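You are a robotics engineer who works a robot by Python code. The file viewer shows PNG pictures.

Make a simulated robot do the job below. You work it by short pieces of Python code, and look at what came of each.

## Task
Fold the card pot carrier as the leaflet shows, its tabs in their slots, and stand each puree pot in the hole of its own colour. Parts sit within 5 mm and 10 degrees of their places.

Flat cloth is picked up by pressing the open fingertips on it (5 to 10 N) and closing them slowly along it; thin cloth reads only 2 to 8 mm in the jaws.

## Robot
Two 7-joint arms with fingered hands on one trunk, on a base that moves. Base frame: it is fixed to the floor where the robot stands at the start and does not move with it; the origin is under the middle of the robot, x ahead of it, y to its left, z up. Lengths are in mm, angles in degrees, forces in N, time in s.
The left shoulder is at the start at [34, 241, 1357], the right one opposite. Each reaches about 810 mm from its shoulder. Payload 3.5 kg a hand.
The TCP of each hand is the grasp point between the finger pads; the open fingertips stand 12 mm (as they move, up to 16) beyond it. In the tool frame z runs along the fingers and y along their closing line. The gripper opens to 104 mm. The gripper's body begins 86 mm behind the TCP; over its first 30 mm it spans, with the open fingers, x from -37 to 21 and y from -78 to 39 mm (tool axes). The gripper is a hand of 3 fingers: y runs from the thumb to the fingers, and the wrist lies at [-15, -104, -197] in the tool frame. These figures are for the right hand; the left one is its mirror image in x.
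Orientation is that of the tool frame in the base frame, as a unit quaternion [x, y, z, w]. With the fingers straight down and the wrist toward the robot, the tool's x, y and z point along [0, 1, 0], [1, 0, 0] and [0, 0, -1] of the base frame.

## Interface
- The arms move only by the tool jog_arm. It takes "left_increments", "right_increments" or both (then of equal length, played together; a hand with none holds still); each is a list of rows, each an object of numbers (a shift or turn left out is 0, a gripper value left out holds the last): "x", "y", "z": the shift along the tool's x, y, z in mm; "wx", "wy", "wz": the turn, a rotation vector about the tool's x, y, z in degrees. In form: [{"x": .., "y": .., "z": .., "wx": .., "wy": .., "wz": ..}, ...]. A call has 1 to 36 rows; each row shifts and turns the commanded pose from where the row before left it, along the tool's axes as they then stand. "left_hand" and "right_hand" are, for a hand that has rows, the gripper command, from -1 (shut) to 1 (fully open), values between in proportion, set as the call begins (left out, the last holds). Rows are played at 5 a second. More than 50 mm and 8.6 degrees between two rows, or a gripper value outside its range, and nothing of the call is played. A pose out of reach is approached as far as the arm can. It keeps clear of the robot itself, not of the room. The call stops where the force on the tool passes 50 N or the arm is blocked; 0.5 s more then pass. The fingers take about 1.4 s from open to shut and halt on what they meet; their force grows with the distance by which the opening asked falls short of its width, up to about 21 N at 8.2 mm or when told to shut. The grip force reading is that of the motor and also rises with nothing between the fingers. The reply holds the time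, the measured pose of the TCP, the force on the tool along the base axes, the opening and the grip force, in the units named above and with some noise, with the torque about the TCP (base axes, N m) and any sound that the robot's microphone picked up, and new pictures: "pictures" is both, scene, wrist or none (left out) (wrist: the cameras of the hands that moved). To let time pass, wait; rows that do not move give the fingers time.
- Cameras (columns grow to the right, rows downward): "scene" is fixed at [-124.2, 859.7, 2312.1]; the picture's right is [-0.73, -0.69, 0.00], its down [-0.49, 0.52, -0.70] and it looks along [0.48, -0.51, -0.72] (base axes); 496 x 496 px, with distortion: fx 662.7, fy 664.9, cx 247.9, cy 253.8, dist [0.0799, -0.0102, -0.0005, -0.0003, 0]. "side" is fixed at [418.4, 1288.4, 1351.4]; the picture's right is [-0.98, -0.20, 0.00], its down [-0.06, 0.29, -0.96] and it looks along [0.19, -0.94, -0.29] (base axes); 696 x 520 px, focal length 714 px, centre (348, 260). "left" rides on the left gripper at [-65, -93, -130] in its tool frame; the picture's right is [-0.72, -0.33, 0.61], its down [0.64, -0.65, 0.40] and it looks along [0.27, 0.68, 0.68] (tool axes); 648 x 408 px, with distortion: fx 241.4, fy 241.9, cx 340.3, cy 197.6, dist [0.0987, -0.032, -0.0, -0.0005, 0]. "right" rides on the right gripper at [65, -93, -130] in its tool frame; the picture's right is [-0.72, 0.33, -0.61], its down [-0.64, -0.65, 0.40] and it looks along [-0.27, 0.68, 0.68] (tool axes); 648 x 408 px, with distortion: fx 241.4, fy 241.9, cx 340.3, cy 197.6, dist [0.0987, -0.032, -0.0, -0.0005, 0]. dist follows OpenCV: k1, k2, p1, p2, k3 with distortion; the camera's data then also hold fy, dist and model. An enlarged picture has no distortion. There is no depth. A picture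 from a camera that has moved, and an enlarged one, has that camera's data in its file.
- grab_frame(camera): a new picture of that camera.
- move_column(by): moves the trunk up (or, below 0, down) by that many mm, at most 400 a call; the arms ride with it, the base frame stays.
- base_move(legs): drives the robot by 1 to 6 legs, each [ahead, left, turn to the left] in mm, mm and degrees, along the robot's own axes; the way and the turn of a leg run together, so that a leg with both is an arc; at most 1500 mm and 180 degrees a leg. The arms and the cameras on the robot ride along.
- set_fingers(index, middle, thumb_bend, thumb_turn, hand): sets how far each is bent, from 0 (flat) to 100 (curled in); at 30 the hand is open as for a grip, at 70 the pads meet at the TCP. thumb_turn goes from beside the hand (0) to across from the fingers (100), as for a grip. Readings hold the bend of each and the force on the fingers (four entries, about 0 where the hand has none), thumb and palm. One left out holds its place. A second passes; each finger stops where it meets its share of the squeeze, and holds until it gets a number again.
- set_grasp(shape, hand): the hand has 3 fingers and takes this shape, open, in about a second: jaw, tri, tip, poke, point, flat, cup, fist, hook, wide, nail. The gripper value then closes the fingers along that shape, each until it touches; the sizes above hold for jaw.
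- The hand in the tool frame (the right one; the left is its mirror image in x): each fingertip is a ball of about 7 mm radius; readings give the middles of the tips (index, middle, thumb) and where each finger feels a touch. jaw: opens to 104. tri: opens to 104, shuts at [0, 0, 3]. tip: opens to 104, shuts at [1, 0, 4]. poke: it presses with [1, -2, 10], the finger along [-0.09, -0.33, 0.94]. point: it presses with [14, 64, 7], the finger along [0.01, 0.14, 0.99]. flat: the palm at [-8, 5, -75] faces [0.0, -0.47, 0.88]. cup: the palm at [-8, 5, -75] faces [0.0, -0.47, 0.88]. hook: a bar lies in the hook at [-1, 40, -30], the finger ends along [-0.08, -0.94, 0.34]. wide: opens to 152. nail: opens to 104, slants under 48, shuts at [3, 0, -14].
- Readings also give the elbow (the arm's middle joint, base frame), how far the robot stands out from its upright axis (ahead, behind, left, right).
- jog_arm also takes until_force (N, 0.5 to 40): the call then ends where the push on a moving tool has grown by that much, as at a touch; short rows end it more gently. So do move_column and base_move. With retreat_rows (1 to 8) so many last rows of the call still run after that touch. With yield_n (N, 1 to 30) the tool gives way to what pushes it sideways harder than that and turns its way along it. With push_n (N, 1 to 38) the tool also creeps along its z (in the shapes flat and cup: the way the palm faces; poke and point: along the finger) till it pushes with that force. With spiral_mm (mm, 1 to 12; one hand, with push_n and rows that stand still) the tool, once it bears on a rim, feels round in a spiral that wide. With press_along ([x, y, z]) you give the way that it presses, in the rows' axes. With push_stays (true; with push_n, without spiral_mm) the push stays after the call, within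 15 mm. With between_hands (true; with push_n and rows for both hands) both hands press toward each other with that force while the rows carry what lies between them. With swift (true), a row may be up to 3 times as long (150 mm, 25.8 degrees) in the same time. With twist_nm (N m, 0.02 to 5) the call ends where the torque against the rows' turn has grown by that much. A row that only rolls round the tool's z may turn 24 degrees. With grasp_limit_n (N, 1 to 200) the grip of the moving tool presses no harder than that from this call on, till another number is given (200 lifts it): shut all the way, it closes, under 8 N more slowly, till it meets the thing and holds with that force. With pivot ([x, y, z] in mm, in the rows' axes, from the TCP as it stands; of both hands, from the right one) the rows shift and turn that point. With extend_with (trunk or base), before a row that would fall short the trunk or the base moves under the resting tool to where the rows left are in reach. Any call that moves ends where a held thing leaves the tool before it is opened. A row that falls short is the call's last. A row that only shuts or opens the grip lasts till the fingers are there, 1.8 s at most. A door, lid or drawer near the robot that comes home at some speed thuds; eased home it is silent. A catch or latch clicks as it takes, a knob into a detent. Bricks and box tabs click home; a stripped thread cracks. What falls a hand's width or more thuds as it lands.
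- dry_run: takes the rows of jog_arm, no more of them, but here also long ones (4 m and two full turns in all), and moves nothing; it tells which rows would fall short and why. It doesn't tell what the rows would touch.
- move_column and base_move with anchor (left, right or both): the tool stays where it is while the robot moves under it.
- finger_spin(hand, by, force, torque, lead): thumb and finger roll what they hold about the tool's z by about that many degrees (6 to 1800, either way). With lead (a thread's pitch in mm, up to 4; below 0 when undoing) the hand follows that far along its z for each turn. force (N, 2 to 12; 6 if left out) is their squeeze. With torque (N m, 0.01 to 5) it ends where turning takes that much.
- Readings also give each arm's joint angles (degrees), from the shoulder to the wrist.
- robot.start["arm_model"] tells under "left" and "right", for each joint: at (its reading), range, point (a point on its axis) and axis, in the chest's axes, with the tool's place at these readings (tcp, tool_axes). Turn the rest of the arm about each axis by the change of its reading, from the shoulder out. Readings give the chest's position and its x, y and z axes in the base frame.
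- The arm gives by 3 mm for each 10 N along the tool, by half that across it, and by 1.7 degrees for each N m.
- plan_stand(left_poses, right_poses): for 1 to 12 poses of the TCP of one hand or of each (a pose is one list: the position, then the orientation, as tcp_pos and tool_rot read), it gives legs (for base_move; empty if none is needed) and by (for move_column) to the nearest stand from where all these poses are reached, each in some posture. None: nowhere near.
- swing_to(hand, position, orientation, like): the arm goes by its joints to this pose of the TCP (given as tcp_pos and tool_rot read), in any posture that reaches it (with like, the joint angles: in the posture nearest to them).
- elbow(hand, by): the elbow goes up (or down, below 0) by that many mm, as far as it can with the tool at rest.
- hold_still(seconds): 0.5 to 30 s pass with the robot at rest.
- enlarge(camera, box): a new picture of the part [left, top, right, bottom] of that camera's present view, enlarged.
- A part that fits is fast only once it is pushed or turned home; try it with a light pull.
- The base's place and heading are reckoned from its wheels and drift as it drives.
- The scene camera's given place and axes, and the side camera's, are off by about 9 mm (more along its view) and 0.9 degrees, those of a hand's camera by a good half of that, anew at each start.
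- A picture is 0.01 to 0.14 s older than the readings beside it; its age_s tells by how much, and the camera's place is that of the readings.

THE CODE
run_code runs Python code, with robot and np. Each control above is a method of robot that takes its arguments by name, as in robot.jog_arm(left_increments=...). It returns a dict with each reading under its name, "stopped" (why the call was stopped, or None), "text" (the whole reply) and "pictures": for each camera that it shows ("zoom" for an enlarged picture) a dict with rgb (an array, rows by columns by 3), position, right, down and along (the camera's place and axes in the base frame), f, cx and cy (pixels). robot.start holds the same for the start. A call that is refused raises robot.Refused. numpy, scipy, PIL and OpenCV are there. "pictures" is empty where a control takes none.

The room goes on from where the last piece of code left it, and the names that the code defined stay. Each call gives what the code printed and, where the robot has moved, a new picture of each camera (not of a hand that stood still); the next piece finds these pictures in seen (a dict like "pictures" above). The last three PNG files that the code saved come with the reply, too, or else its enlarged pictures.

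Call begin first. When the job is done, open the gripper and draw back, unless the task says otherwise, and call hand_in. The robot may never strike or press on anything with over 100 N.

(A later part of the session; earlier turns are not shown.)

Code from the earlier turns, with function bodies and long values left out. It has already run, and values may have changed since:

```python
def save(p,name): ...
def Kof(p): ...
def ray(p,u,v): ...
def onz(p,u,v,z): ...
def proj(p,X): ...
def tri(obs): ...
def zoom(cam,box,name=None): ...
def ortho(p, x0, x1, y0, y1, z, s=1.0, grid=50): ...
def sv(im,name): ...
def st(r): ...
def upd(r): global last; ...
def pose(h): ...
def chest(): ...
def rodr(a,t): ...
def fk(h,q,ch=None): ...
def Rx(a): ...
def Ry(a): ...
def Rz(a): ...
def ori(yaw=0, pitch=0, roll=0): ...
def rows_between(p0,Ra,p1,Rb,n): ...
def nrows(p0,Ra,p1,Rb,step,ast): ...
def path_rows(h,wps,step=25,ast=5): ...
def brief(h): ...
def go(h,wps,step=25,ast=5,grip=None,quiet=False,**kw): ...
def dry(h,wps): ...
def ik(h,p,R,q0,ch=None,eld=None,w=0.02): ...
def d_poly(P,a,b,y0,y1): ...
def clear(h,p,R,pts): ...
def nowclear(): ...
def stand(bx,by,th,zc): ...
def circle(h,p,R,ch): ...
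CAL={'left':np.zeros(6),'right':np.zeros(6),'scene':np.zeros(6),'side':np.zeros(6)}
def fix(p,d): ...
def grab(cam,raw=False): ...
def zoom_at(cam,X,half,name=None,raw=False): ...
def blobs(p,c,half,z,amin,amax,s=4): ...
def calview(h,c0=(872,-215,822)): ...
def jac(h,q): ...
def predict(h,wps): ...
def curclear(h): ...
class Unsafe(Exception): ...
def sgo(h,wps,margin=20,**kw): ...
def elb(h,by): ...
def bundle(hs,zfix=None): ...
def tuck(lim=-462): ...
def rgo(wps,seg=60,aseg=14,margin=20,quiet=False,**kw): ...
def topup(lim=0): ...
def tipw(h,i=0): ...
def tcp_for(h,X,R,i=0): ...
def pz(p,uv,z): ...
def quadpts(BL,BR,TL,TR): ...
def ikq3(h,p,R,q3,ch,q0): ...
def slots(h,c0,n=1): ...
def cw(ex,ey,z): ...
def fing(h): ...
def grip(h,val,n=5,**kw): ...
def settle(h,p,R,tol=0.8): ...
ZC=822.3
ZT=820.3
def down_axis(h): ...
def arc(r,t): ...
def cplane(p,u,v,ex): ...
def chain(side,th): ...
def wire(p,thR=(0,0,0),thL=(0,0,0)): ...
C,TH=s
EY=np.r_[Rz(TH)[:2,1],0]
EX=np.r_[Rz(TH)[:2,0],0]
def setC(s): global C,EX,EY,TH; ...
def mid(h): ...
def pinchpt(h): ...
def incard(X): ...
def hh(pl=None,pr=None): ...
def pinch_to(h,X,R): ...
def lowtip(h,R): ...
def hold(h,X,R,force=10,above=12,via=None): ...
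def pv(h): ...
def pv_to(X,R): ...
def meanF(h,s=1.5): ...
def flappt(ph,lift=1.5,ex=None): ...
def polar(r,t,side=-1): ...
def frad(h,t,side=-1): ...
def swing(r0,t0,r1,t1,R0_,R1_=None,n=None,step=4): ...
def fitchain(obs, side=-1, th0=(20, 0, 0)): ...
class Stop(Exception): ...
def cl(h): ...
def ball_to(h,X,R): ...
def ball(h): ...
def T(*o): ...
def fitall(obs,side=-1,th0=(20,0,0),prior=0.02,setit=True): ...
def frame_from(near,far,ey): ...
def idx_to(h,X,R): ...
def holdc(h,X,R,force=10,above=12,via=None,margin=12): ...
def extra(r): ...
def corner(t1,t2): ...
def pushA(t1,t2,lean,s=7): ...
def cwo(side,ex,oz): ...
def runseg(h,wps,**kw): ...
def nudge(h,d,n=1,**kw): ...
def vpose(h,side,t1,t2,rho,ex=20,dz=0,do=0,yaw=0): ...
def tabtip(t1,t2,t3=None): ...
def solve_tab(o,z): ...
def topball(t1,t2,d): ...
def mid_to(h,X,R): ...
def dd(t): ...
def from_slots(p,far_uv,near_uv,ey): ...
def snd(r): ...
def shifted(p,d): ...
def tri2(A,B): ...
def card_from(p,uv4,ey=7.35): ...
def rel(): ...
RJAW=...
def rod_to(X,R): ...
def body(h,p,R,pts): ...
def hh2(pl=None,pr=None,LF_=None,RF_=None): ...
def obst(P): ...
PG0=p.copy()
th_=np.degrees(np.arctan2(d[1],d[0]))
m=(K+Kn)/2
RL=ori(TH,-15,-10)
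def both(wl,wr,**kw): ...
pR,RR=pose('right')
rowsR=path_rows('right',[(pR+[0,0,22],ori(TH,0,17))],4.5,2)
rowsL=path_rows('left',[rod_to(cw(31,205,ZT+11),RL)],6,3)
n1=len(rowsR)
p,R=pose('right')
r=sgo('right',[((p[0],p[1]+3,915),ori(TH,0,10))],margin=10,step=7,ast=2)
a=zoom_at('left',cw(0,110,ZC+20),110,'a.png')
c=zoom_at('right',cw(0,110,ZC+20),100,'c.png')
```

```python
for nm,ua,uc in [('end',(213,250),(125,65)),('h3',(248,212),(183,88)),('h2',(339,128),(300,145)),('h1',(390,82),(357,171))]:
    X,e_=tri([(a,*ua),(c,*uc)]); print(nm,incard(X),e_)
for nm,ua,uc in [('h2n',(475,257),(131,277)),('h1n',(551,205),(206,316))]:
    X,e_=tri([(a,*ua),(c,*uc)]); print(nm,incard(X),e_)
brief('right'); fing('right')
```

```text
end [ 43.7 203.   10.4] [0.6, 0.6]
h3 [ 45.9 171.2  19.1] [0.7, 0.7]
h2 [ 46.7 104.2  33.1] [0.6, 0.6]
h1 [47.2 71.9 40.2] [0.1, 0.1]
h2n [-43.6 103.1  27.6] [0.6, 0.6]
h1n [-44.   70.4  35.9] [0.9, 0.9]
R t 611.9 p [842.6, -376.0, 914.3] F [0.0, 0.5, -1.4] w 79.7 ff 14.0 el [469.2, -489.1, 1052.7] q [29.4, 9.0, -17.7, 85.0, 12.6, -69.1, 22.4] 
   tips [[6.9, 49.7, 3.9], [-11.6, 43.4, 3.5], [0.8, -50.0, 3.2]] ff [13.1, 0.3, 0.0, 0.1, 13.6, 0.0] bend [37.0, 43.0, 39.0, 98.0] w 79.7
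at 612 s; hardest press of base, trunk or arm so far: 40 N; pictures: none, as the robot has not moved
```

```python
r=nudge('right',[0,0,4],2)
print(hh2(pl=rod_to(cw(62,160,ZT+11),RL),RF_=RJAW))
r=sgo('left',[rod_to(cw(66,165,ZT+58),RL),rod_to(cw(66,162,ZT+12),RL)],margin=10,step=9)
r=sgo('left',[rod_to(cw(32,162,ZT+11.5),RL)],margin=10,step=5,until_force=2.5); print(incard(tipw('left',1)))
c=zoom_at('right',cw(10,150,ZC+20),80,'c.png'); b=zoom_at('side',cw(30,170,ZC+20),80,'b.png')
```

```text
(89, (5, 5))
Traceback (most recent call last):
  File "code135", line 4, in <module>
    r=sgo('left',[rod_to(cw(66,165,ZT+58),RL),rod_to(cw(66,162,ZT+12),RL)],margin=10,step=9)
  File "code18", line 26, in sgo
    if min(w.values())<margin or err>6: raise Unsafe(f'{h} forecast {w} err {err:.1f} elbow {el} q {q}')
                                        ^^^^^^^^^^^^^^^^^^^^^^^^^^^^^^^^^^^^^^^^^^^^^^^^^^^^^^^^^^^^^^^^
Unsafe: left forecast {'millleaf': 40, 'potleaf': 141, 'mill': 61, 'wallR': 330, 'wallB': 133, 'imp': 139} err 49.7 elbow [ 591.7   25.8 1156.9] q [ 64.8  -6.  -87.   19.8  71.8 -41.3  30.7]
at 613 s; hardest press of base, trunk or arm so far: 40 N; pictures: scene, right, side
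```

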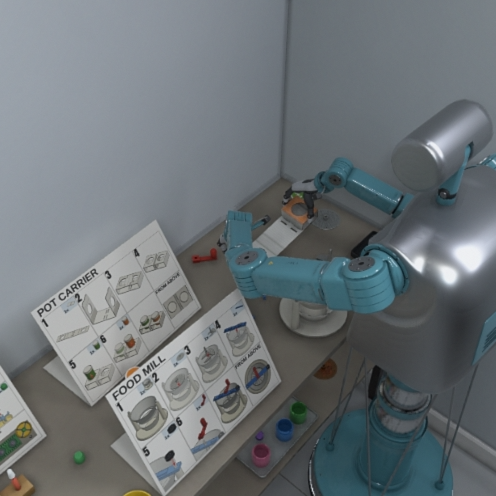

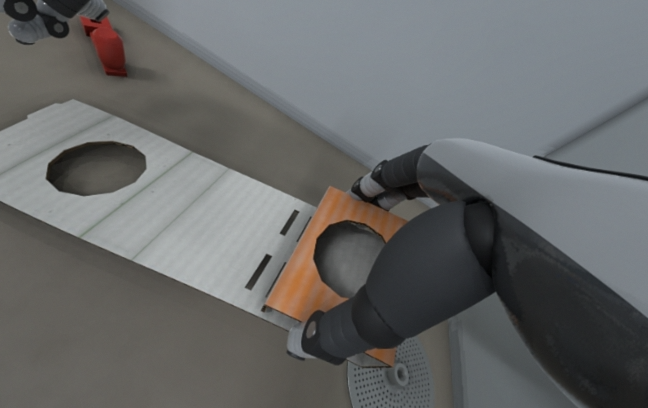

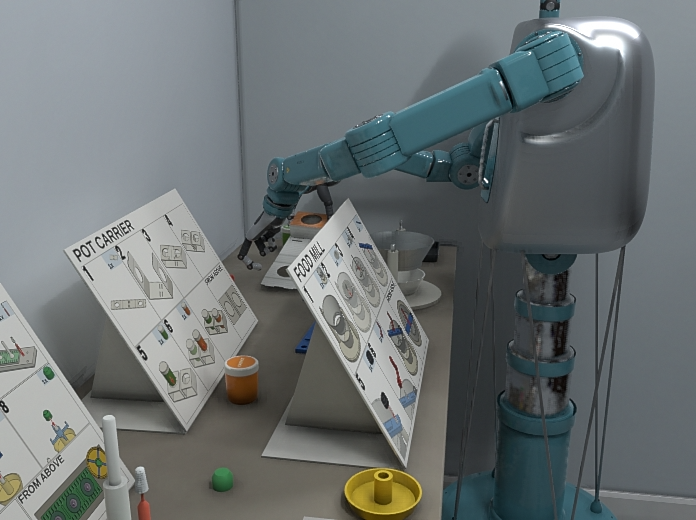

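```python
r=nudge('right',[0,0,9],2); tuck(-480)
r=upd(robot.hold_still(seconds=2))
a=zoom_at('left',cw(0,190,ZC+20),70,'a.png'); c=zoom_at('right',cw(10,180,ZC+20),70,'c.png'); b=zoom_at('side',cw(30,190,ZC+20),80,'b.png')
for X in (cw(43.7,203,ZC+23),cw(46,171,ZC+32)): print(proj(a,X).round(),proj(c,X).round())
```

```text
[[235. 130.]] [[186. 120.]]
[[294.  64.]] [[272. 153.]]
at 616 s; hardest press of base, trunk or arm so far: 40 N; pictures: scene, right, side, a.png, c.png, b.png
```

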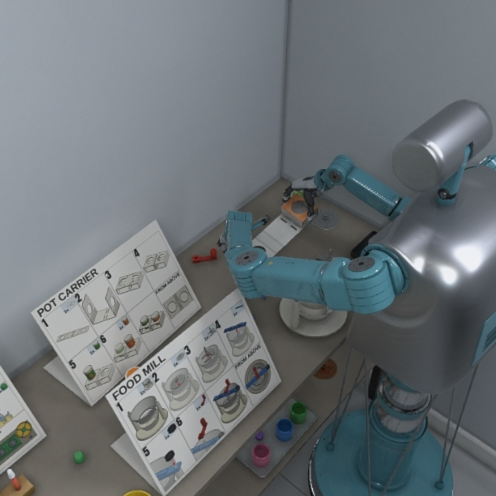

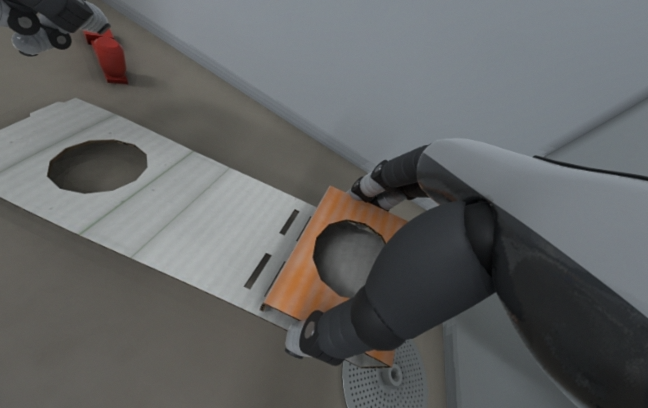

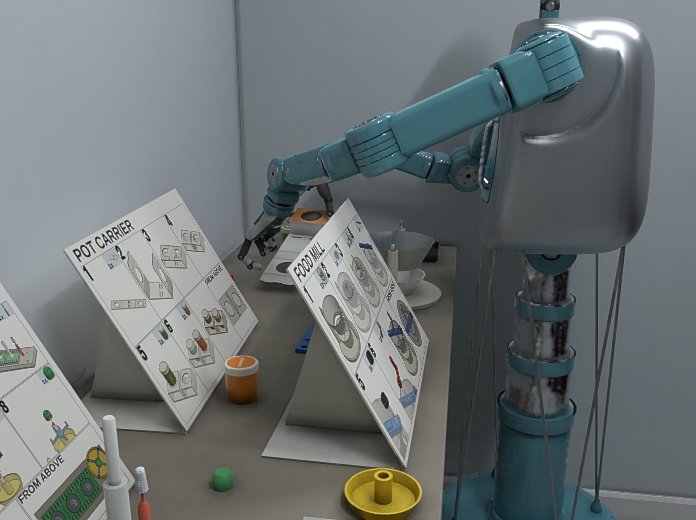

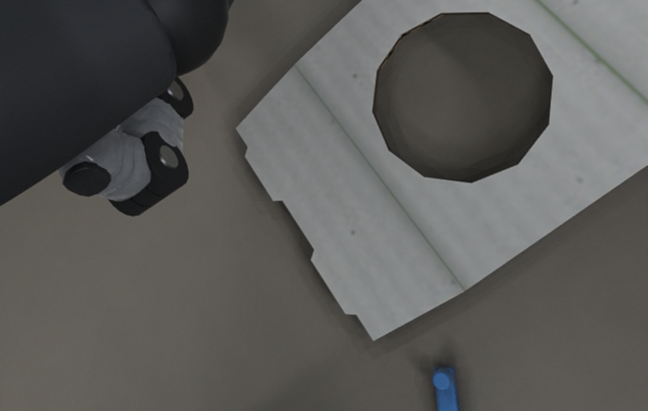

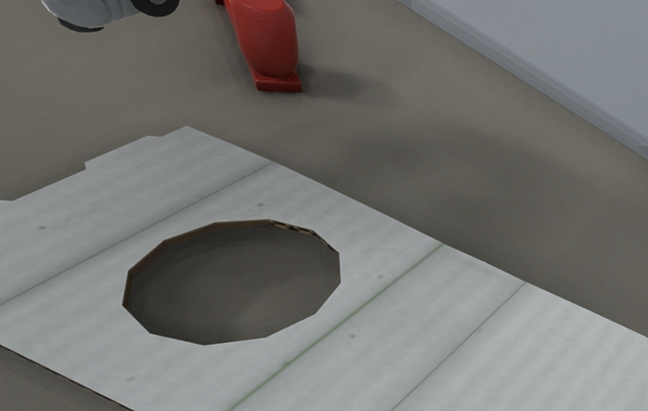

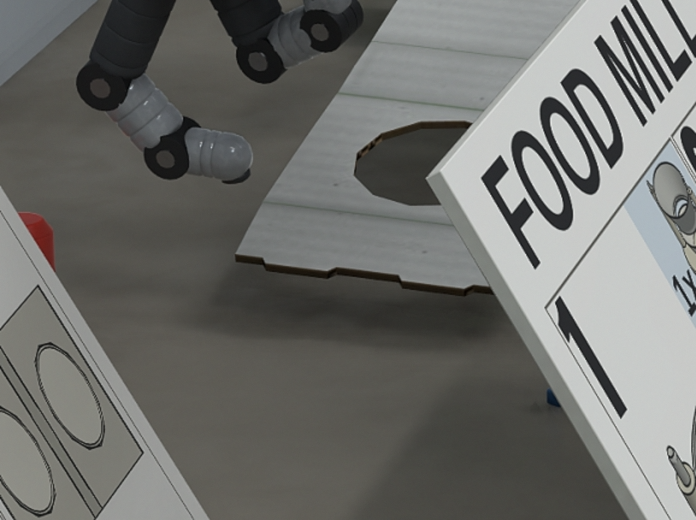

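```python
r=sgo('left',[rod_to(cw(33,221,ZT+11.5),RL)],margin=10,step=10)
b=zoom_at('side',cw(30,190,ZC+20),70,'a.png')
r=sgo('left',[rod_to(cw(31,196,ZT+11.5),RL)],margin=10,step=5,until_force=2.5); print(incard(tipw('left',1)))
c=zoom_at('right',cw(10,180,ZC+20),70,'c.png'); b=zoom_at('side',cw(30,190,ZC+20),70,'b.png')
```

```text
L t 617.7 p [850.3, -131.5, 833.5] F [-0.4, -0.1, 0.1] w 42.7 ff 0.0 el [590.8, 68.9, 1154.0] q [62.9, 12.6, -85.8, 47.8, 61.3, -45.2, 43.1] 
   elbow forecast [ 591.5   67.5 1158.6] min clear millleaf 20
L t 619.3 p [846.2, -157.3, 832.9] F [-0.2, -0.3, 0.1] w 42.7 ff 0.2 el [590.7, 52.3, 1153.3] q [62.8, 9.2, -85.9, 46.2, 59.3, -45.9, 45.7] 
   elbow forecast [ 591.8   49.4 1156.7] min clear millleaf 32
[ 31.2 197.1   8.5]
at 619 s; hardest press of base, trunk or arm so far: 40 N; pictures: scene, left, side, a.png, c.png, b.png
```

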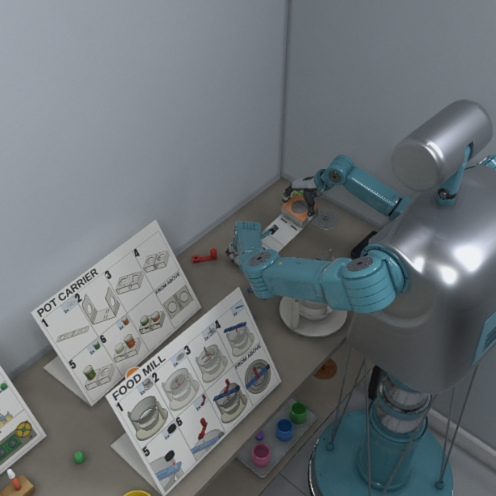

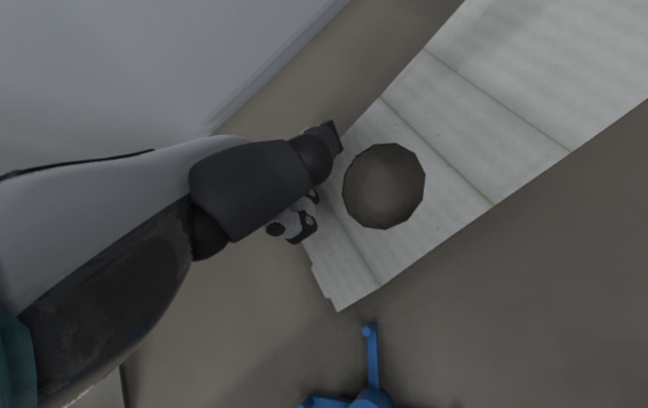

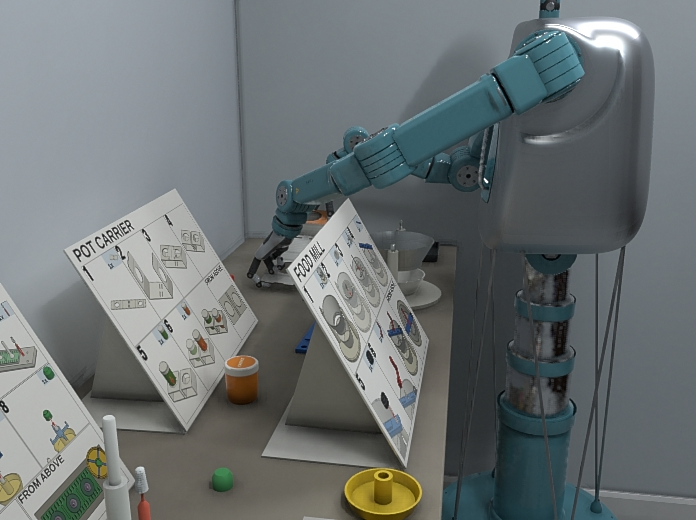

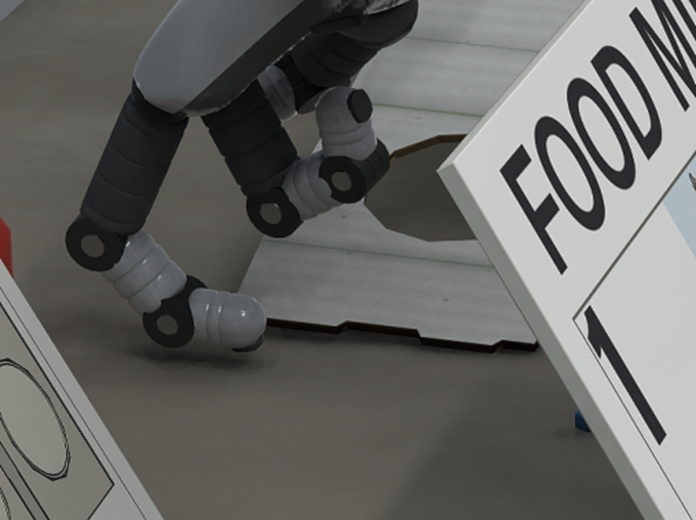

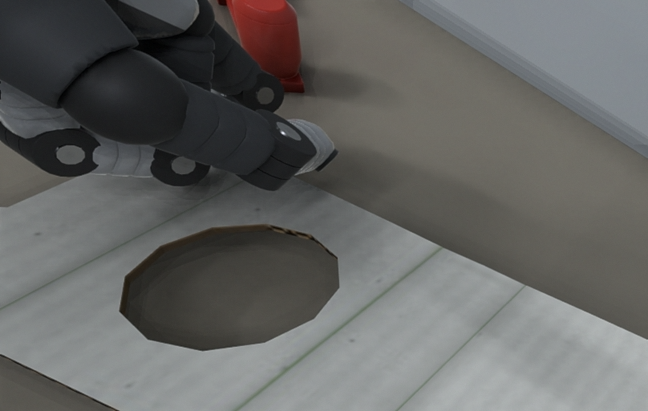

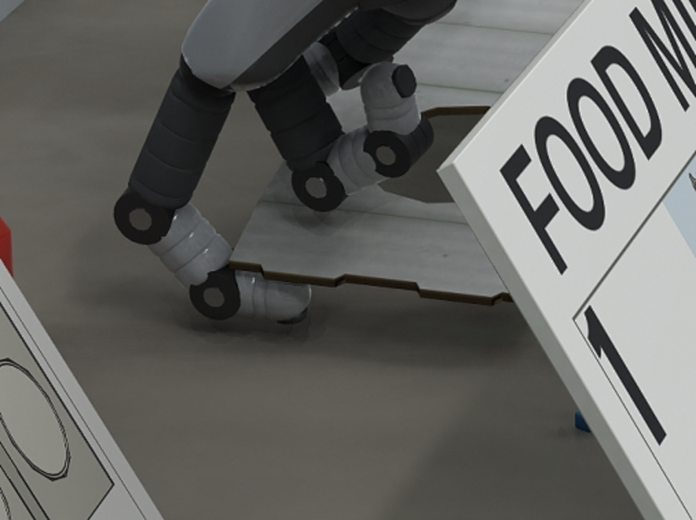

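```python
r=sgo('left',[rod_to(cw(35,197,ZT+11.5),RL)],margin=10,step=3)
tuck(-460)
p,R=pose('right')
r=sgo('right',[((p[0]-1,p[1]-2,880),ori(TH,0,7))],margin=10,step=8,ast=2)
tuck(-470)
r=sgo('right',[((p[0]-1,p[1]-3,855),ori(TH,0,4))],margin=10,step=3,ast=2,until_force=2)
b=zoom_at('side',cw(30,190,ZC+20),70,'a.png')
grip('right',1.0,5)
tuck(-470); p,R=pose('right')
r=sgo('right',[(p+[0,0,45],None)],margin=10,step=8)
c=zoom_at('right',cw(0,80,ZC+10),140,'c.png'); b=zoom_at('side',cw(30,190,ZC+20),70,'b.png')
```

```text
L t 620.1 p [849.2, -155.9, 833.2] F [-0.1, 0.3, -0.6] w 42.7 ff 0.1 el [590.1, 47.4, 1155.5] q [63.0, 8.6, -85.3, 44.4, 60.6, -45.6, 43.2] 
   elbow forecast [ 592.    44.7 1156.7] min clear millleaf 33
R t 622.2 p [840.7, -379.5, 880.4] F [0.1, 0.3, 1.0] w 81.2 ff 14.5 el [468.3, -503.6, 1055.4] q [30.2, 12.8, -26.1, 79.9, 12.0, -62.8, 28.3] 
   elbow forecast [ 463.6 -473.9 1046.6] min clear wallR 29
R t 625.3 p [840.4, -377.2, 855.4] F [-0.5, -0.1, 1.1] w 83.0 ff 13.9 el [466.3, -485.1, 1052.5] q [29.5, 9.8, -25.8, 75.4, 6.6, -60.1, 27.7] 
   elbow forecast [ 458.2 -438.3 1040.4] min clear wallR 44
R t 631.2 p [840.3, -377.3, 855.2] F [1.1, 0.5, 0.2] w 95.9 ff 0.1 el [470.1, -485.7, 1052.0] q [29.5, 9.8, -25.8, 75.3, 6.5, -60.2, 27.6] 
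   tips [[5.6, 59.2, 2.9], [-11.0, 59.1, 4.0], [0.1, -58.8, 1.0]] ff [0.0, 0.0, 0.0, 0.0, 0.1, 0.0] bend [31.0, 30.0, 34.0, 97.0] w 95.9
R t 633.7 p [839.7, -378.1, 899.4] F [0.7, -0.2, 0.5] w 95.9 ff 0.0 el [474.4, -495.8, 1060.9] q [31.6, 12.5, -27.3, 83.2, 9.2, -68.5, 29.4] 
   elbow forecast [ 467.5 -472.1 1048.7] min clear wallR 30
at 634 s; hardest press of base, trunk or arm so far: 40 N; pictures: scene, right, left, side, a.png, c.png, b.png
```

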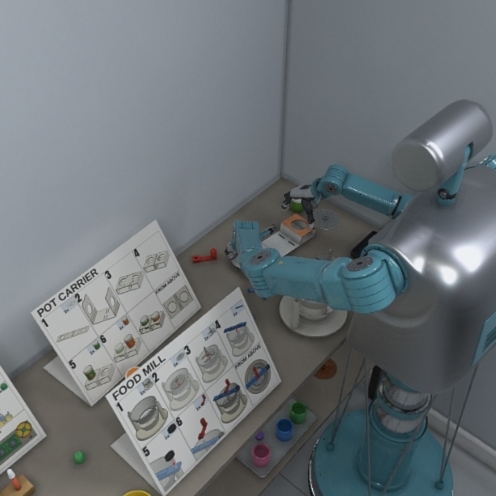

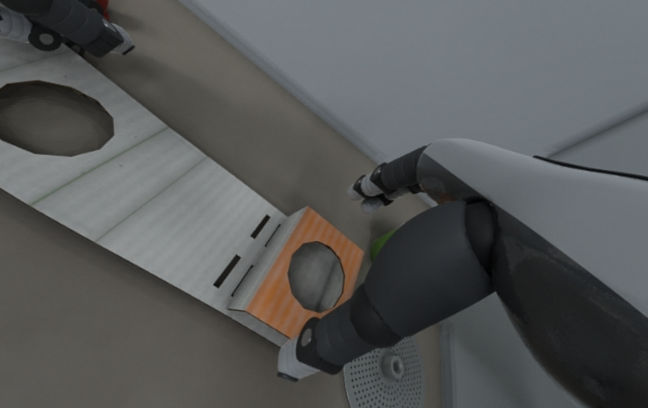

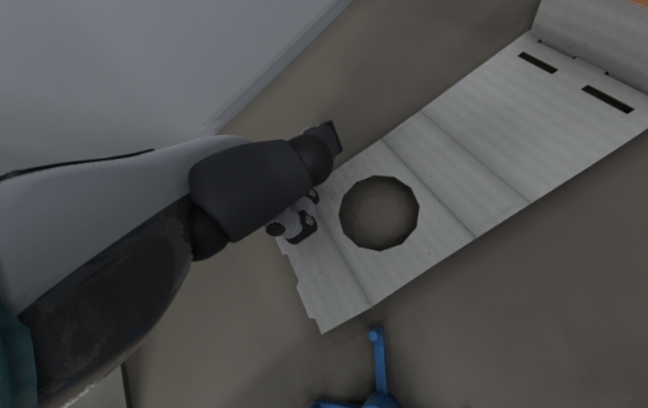

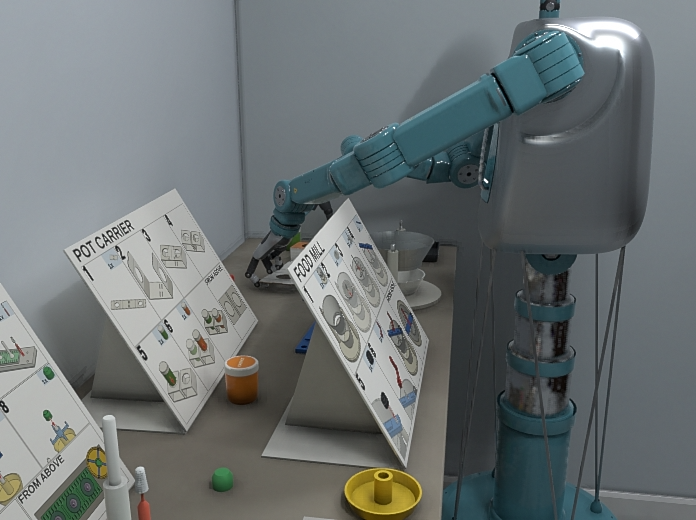

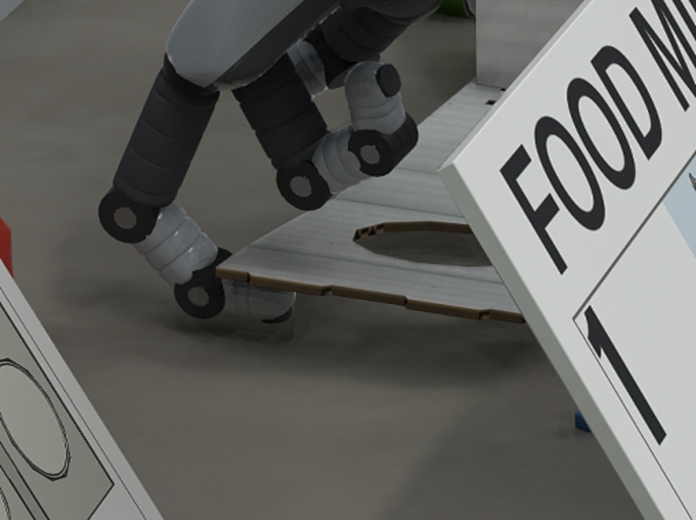

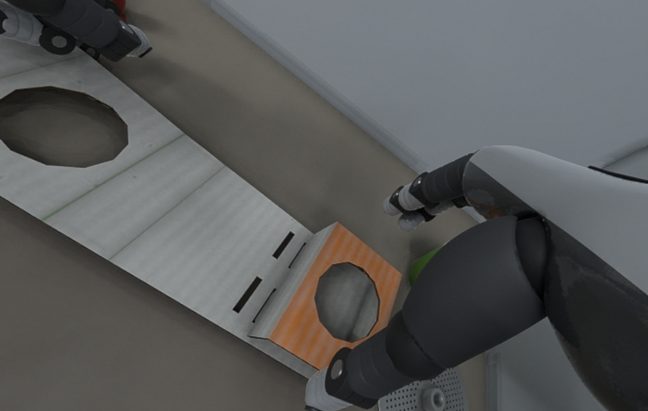

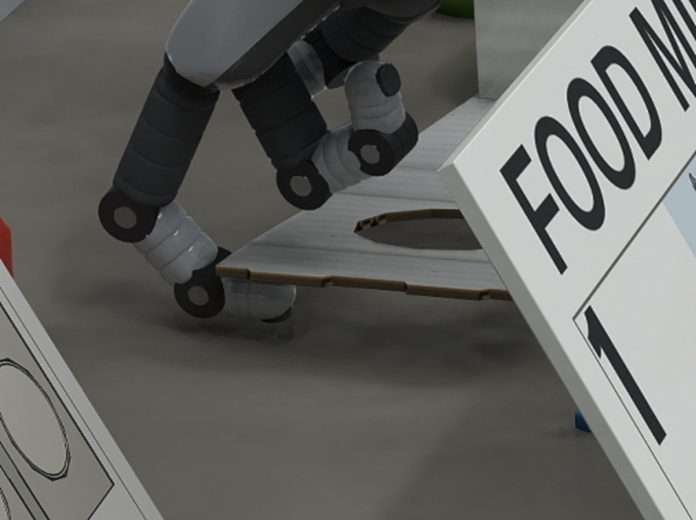

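```python
gl=fix(seen['left'],CAL['left']); gr=fix(seen['right'],CAL['right'])
Q={}
for nm,ua,uc in [('h2f',(383,139),(168,127)),('h2n',(476,238),(31,206)),('h1f',(421,110),(208,157)),('h1n',(530,203),(97,241))]:
    X,e_=tri([(gl,*ua),(gr,*uc)]); Q[nm]=X; print(nm,incard(X),e_)
print('h3n',incard(onz(gl,370,306,ZC+14)),'end n',incard(onz(gl,323,334,ZC+19)))
Sl=[onz(gl,*uv,ZC+2) for uv in [(520,54),(556,70),(584,89),(632,109)]]; print([incard(x) for x in Sl])
r=upd(robot.set_grasp(shape='tip',hand='right')); grip('right',-1,6,grasp_limit_n=12)
```

```text
h2f [ 41.5 115.7  13.5] [1.4, 1.4]
h2n [-48.  114.8  11.8] [0.4, 0.4]
h1f [43.4 81.9 10. ] [1.1, 1.1]
h1n [-47.   81.4   9.2] [0.8, 0.8]
h3n [-47.9 185.6  14. ] end n [-46.4 216.5  19. ]
[array([34.5, 10.6,  2. ]), array([9.4, 8.9, 2. ]), array([-10.9,  11. ,   2. ]), array([-35. ,   8.1,   2. ])]
R t 641.5 p [840.0, -377.9, 899.4] F [0.0, -0.4, -0.1] w 0.0 ff 12.1 el [474.4, -495.8, 1060.9] q [31.6, 12.5, -27.2, 83.1, 9.2, -68.5, 29.3] 
   tips [[1.8, 1.8, 3.6], [-8.9, -3.2, -53.9], [-1.2, -7.5, 3.8]] ff [0.0, 0.2, 0.0, 0.0, 0.0, 0.0] bend [71.0, 97.0, 70.0, 100.0] w 0.0
at 642 s; hardest press of base, trunk or arm so far: 40 N; pictures: scene, right, side
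```

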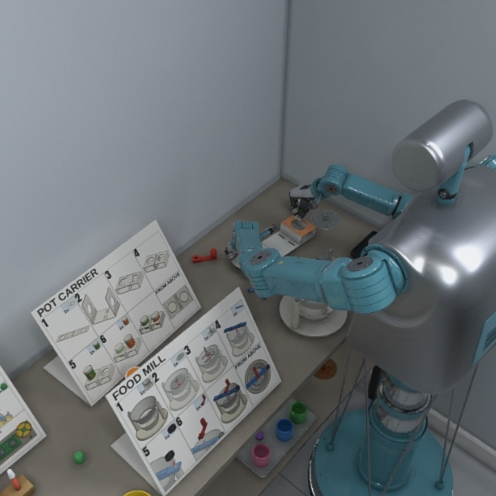

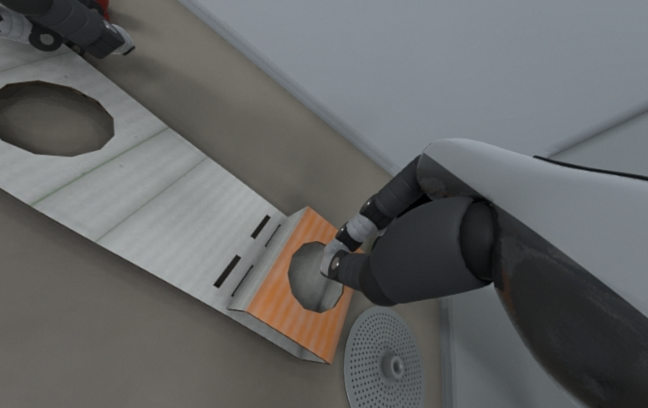

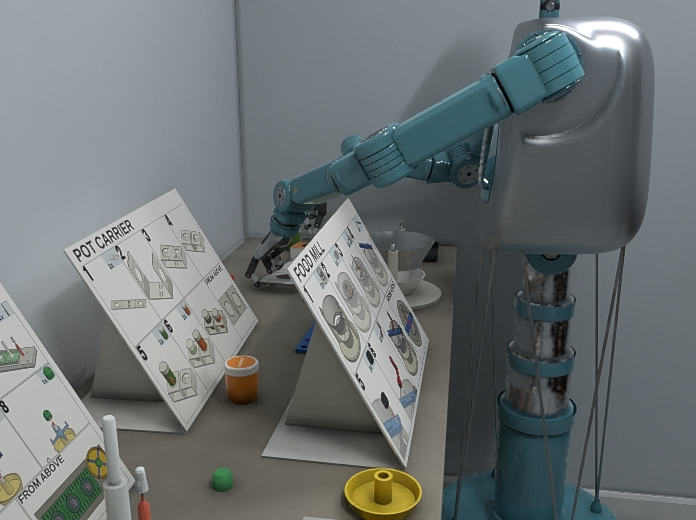

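```python
setC((C+(3.8*EY-2*EX)[:2],TH)); print(C,TH)
RH=ori(TH,14,40)
def th_to(h,X,R): return (tcp_for(h,X,R,2),R)
P,_=th_to('right',cw(30,129,ZC+30),RH)
print(hh2(pr=(P,RH)),hh2(pr=(P+[0,-25,30],RH)))
rgo([(P+[0,-50,45],ori(TH,7,22)),(P+[0,-20,25],RH)],margin=15,step=12,ast=4)
r=runseg('right',[(P,RH)],step=4,until_force=3); brief('right'); print(hh2(),curclear('right'),[incard(tipw('right',i)) for i in (0,2)])
a=zoom_at('left',cw(0,150,ZC+10),70,'a.png'); c=zoom_at('right',cw(10,160,ZC+10),70,'c.png')
```

```text
[ 840.2 -339. ] -3.3344070262221064
(0, (5, 5)) (20, (8, 11))
R t 646.4 p [884.0, -234.6, 883.5] F [0.2, 0.5, 0.3] w 0.0 ff 11.8 el [469.5, -439.2, 1047.3] q [29.4, 0.8, -26.7, 62.8, 18.0, -25.2, 40.7] 
    {'millleaf': 326, 'potleaf': 306, 'mill': 64, 'wallR': 91, 'wallB': 178, 'imp': 79}
R t 648.5 p [882.9, -216.5, 858.1] F [-0.6, 0.3, 0.1] w 0.0 ff 12.2 el [474.8, -423.0, 1056.1] q [31.4, -2.1, -29.0, 53.4, 14.9, -18.1, 43.3] 
(1, (5, 5)) {'millleaf': 313, 'potleaf': 282, 'mill': 47, 'wallR': 100, 'wallB': 178, 'imp': 57} [array([ 38.1, 128.1,  34.6]), array([ 29.2, 127.4,  30.8])]
at 649 s; hardest press of base, trunk or arm so far: 40 N; pictures: scene, right, side, a.png, c.png
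```

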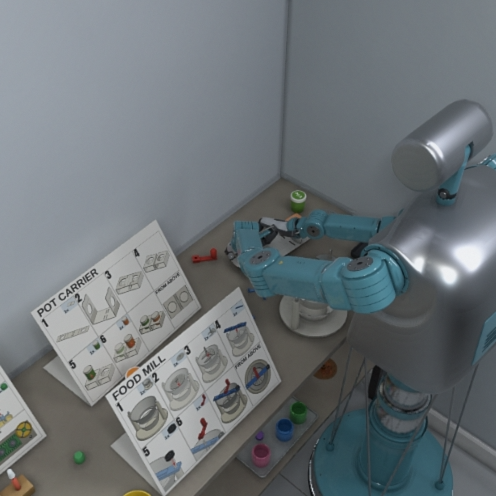

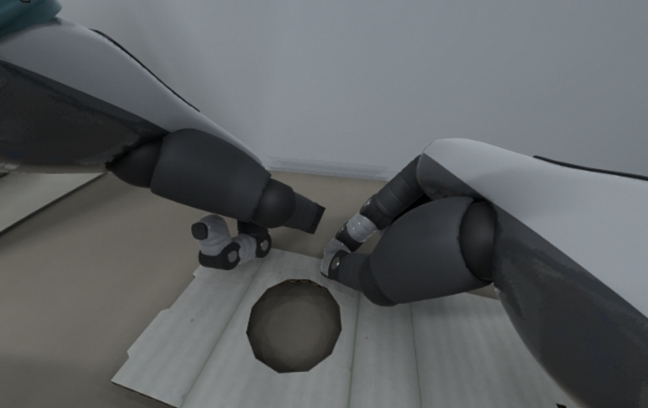

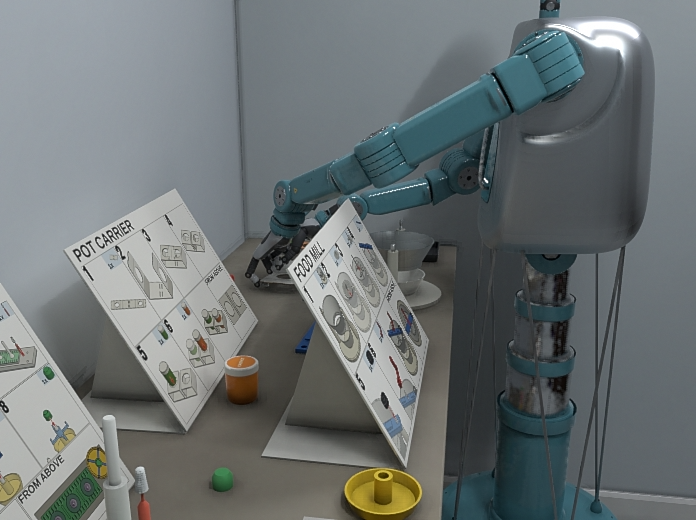

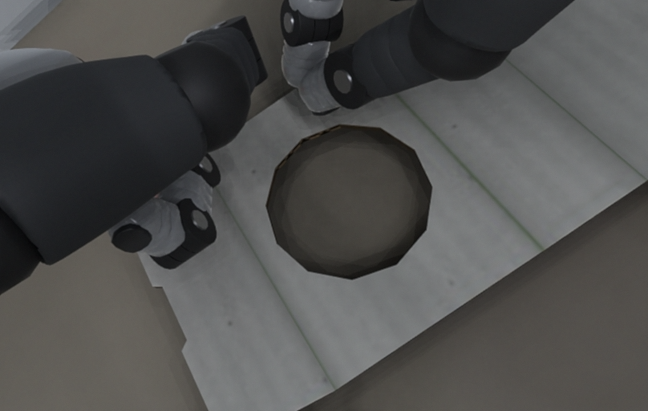

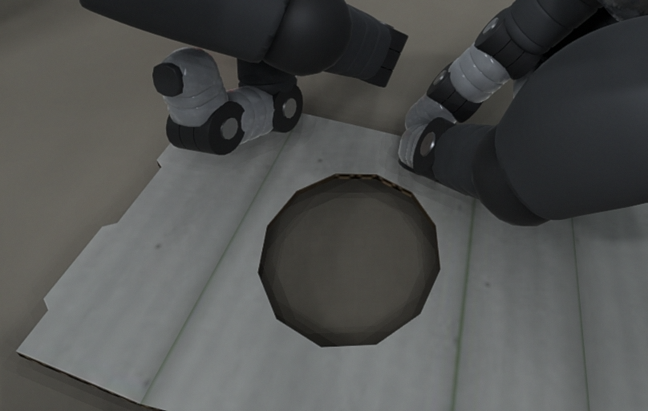

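```python
path=[(205,9),(198,21),(190,24),(176,23.5)]
for pr_,rr_,yr_ in [(14,40,0),(18,40,0),(18,43,0),(20,43,0),(16,45,0),(16,43,4)]:
  for pl_,rl_ in [(-15,-10),(-15,-14),(-18,-12)]:
    R=ori(TH+yr_,pr_,rr_); PR=th_to('right',cw(29,128,ZC+8),R); RL_=ori(TH,pl_,rl_)
    w,err,el,q=predict('right',[PR]); wl,errl,_,_=predict('left',[rod_to(cw(33,o,ZC+z_),RL_) for o,z_ in path])
    print((pr_,rr_,yr_),(pl_,rl_),[hh2(rod_to(cw(33,o,ZC+z_),RL_),PR) for o,z_ in path],w['mill'],w['imp'],round(err),wl['millleaf'],round(errl))
```

```text
(14, 40, 0) (-15, -10) [(16, (5, 5)), (19, (5, 5)), (17, (5, 5)), (10, (5, 5))] 45 39 0 24 0
(14, 40, 0) (-15, -14) [(27, (5, 5)), (28, (5, 5)), (25, (5, 5)), (17, (5, 5))] 45 39 0 14 0
(14, 40, 0) (-18, -12) [(28, (5, 5)), (31, (5, 5)), (28, (5, 5)), (21, (8, 4))] 45 39 0 27 0
(18, 40, 0) (-15, -10) [(20, (5, 5)), (24, (5, 5)), (23, (5, 5)), (18, (5, 5))] 36 28 0 24 0
(18, 40, 0) (-15, -14) [(29, (5, 5)), (32, (5, 5)), (30, (5, 5)), (23, (8, 4))] 36 28 0 14 0
(18, 40, 0) (-18, -12) [(31, (5, 5)), (34, (7, 8)), (31, (7, 8)), (20, (7, 9))] 36 28 0 27 0
(18, 43, 0) (-15, -10) [(24, (5, 5)), (28, (5, 5)), (26, (5, 5)), (20, (5, 5))] 38 22 0 24 0
(18, 43, 0) (-15, -14) [(34, (5, 5)), (37, (5, 5)), (34, (5, 5)), (26, (7, 9))] 38 22 0 14 0
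(18, 43, 0) (-18, -12) [(34, (7, 8)), (35, (7, 8)), (32, (7, 8)), (23, (7, 9))] 38 22 0 27 0
(20, 43, 0) (-15, -10) [(26, (5, 5)), (30, (5, 5)), (29, (5, 5)), (22, (7, 9))] 34 17 0 24 0
(20, 43, 0) (-15, -14) [(35, (5, 5)), (38, (7, 8)), (34, (7, 8)), (25, (7, 9))] 34 17 0 14 0
(20, 43, 0) (-18, -12) [(34, (7, 8)), (35, (7, 8)), (32, (7, 8)), (23, (7, 9))] 34 17 0 27 0
(16, 45, 0) (-15, -10) [(27, (5, 5)), (29, (5, 5)), (26, (5, 5)), (19, (5, 5))] 44 23 0 24 0
(16, 45, 0) (-15, -14) [(37, (5, 5)), (39, (5, 5)), (35, (5, 5)), (27, (5, 5))] 44 23 0 14 0
(16, 45, 0) (-18, -12) [(35, (7, 8)), (36, (7, 8)), (33, (7, 8)), (25, (7, 8))] 44 23 0 27 0
(16, 43, 4) (-15, -10) [(29, (5, 5)), (30, (5, 5)), (27, (5, 5)), (19, (5, 5))] 46 31 0 24 0
(16, 43, 4) (-15, -14) [(35, (7, 8)), (37, (7, 8)), (34, (7, 8)), (25, (7, 9))] 46 31 0 14 0
(16, 43, 4) (-18, -12) [(33, (7, 8)), (34, (7, 8)), (31, (7, 8)), (22, (7, 9))] 46 31 0 27 0
at 649 s; hardest press of base, trunk or arm so far: 40 N; pictures: none, as the robot has not moved
```

```python
RH=ori(TH+3,16,42); RL=ori(TH,-16,-11)
r=runseg('right',[th_to('right',cw(30,129,ZC+28),RH)],step=3,ast=1.5,until_force=3)
r=runseg('right',[th_to('right',cw(30,129,ZC+18),RH)],step=2.5,until_force=3); brief('right')
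r=runseg('left',[rod_to(cw(33,205,ZT+11.5),RL)],step=3,until_force=3); brief('left')
c=zoom_at('right',cw(10,165,ZC+10),70,'a.png')
r=sgo('right',[th_to('right',cw(30,129,ZC+6),RH)],margin=10,step=1.5,until_force=6); fing('right')
print(incard(tipw('right',2)),incard(tipw('left',1)),hh2()); brief('left')
c=zoom_at('right',cw(10,165,ZC+10),70,'c.png'); b=zoom_at('side',cw(30,190,ZC+20),70,'b.png')
```

```text
R t 650.8 p [882.9, -214.5, 845.3] F [0.2, 0.0, 0.8] w 0.0 ff 12.1 el [488.5, -433.2, 1060.0] q [34.1, 0.4, -36.7, 47.2, 25.3, -10.0, 41.3] 
L t 652.0 p [846.9, -145.3, 834.6] F [-0.1, 0.6, -0.4] w 42.5 ff 0.2 el [591.9, 56.2, 1155.7] q [62.6, 10.8, -84.5, 46.2, 61.9, -45.9, 41.8] 
  >> stopped in row 8 (right hand): the force on the tool changed by as much as was asked; the commanded pose now lies on the row's line, as far along as the tool got
R t 654.1 p [883.1, -214.1, 839.6] F [-0.4, 0.3, 2.2] w 0.0 ff 11.7 el [494.9, -435.0, 1060.7] q [35.5, 0.5, -39.2, 44.2, 27.9, -7.5, 41.4] STOP:stopped in row 8 (right hand): the force on the tool changed by as much as was asked; the commanded pose now lies on the row's line, as far along as the tool got
   elbow forecast [ 497.  -431.7 1065.6] min clear imp 35
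   tips [[1.8, 1.8, 3.6], [-9.3, -2.2, -59.1], [-0.2, -6.9, 3.1]] ff [0.0, 0.0, 0.1, 0.0, 0.0, 0.0] bend [71.0, 100.0, 70.0, 100.0] w 0.0
[ 29.7 130.   13.5] [ 34.9 206.   10.8] (28, (5, 5))
L t 654.1 p [848.0, -144.0, 836.1] F [0.2, 0.4, -0.9] w 42.7 ff 0.2 el [591.9, 56.2, 1155.7] q [62.7, 10.8, -84.4, 46.2, 62.0, -46.0, 41.6] STOP:stopped in row 8 (right hand): the force on the tool changed by as much as was asked; the commanded pose now lies on the row's line, as far along as the tool got
at 654 s; hardest press of base, trunk or arm so far: 40 N; pictures: scene, right, left, side, a.png, c.png, b.png
```

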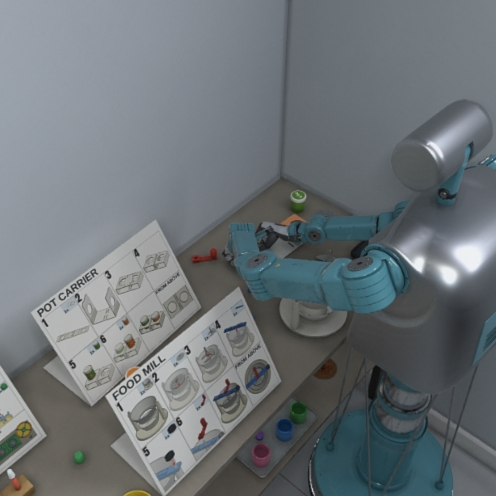

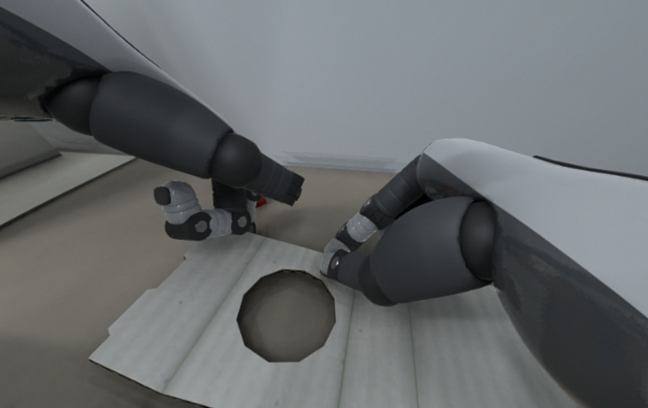

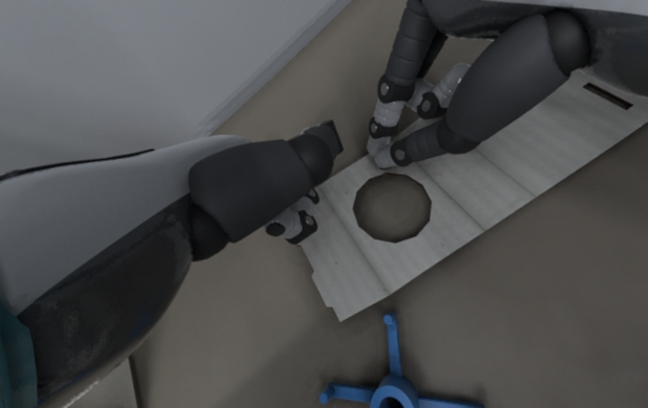

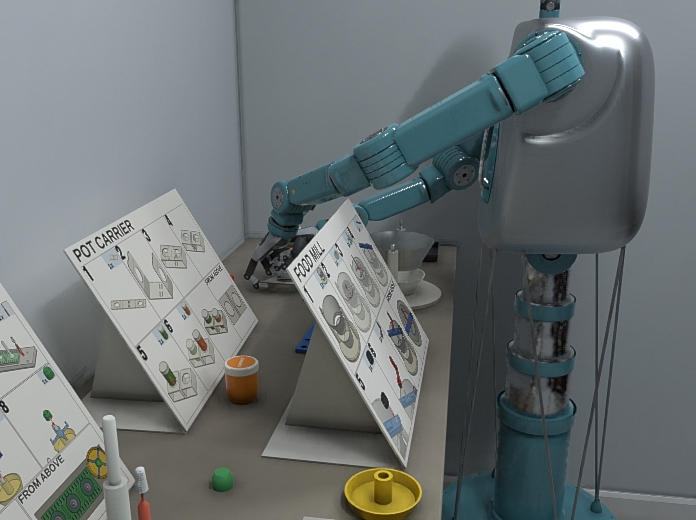

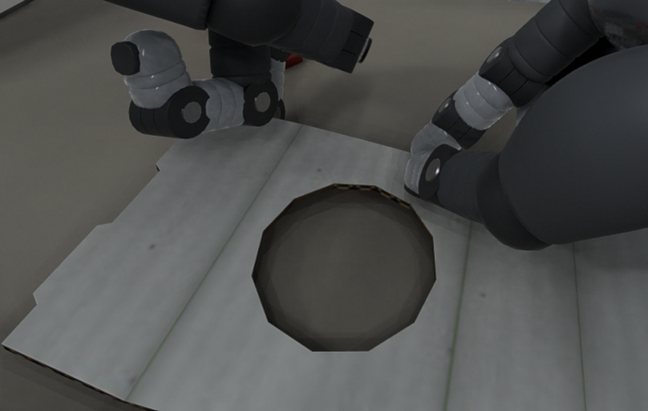

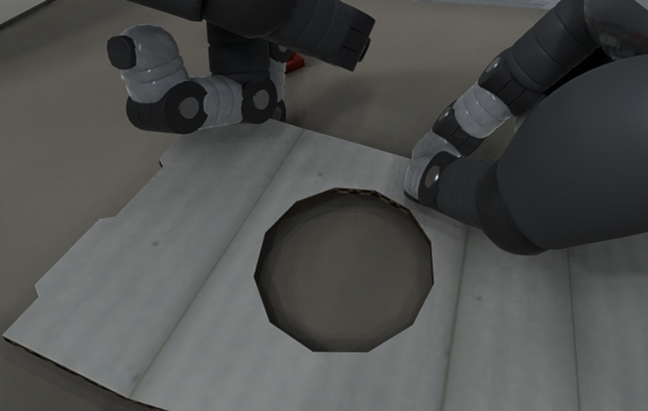

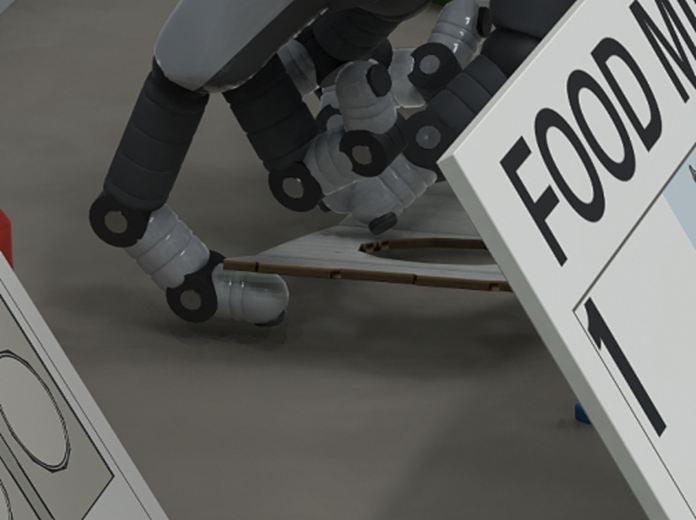

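```python
r=upd(robot.jog_arm(right_increments=[{}]*7,push_n=14,push_stays=True,press_along=down_axis('right'))); extra(r); brief('right'); fing('right')
print(incard(tipw('right',2)),incard(tipw('left',1)),hh2(),curclear('right')); brief('left')
a=zoom_at('left',cw(0,160,ZC+5),60,'a.png'); c=zoom_at('right',cw(10,165,ZC+10),70,'c.png'); b=zoom_at('side',cw(30,190,ZC+20),70,'b.png')
```

```text
R t 655.6 p [884.4, -215.4, 836.9] F [-4.9, -4.4, 13.3] w 0.0 ff 12.1 el [498.1, -434.2, 1067.7] q [36.9, 0.7, -42.1, 41.5, 30.3, -5.0, 41.9] 
   tips [[1.8, 3.0, 3.7], [-9.3, -2.2, -59.1], [2.8, -6.5, 3.3]] ff [0.0, 0.0, 0.1, 0.0, 27.0, 0.0] bend [70.0, 100.0, 71.0, 100.0] w 0.0
[ 31.3 131.1  12.8] [ 34.6 204.5   9.2] (30, (5, 5)) {'millleaf': 325, 'potleaf': 287, 'mill': 47, 'wallR': 96, 'wallB': 177, 'imp': 34}
L t 655.6 p [847.3, -144.9, 834.7] F [1.5, 0.8, -2.9] w 42.7 ff 1.9 el [591.9, 56.2, 1155.7] q [62.6, 10.7, -84.4, 45.9, 62.3, -46.0, 41.4]
at 656 s; hardest press of base, trunk or arm so far: 40 N; pictures: scene, side, a.png, c.png, b.png
```

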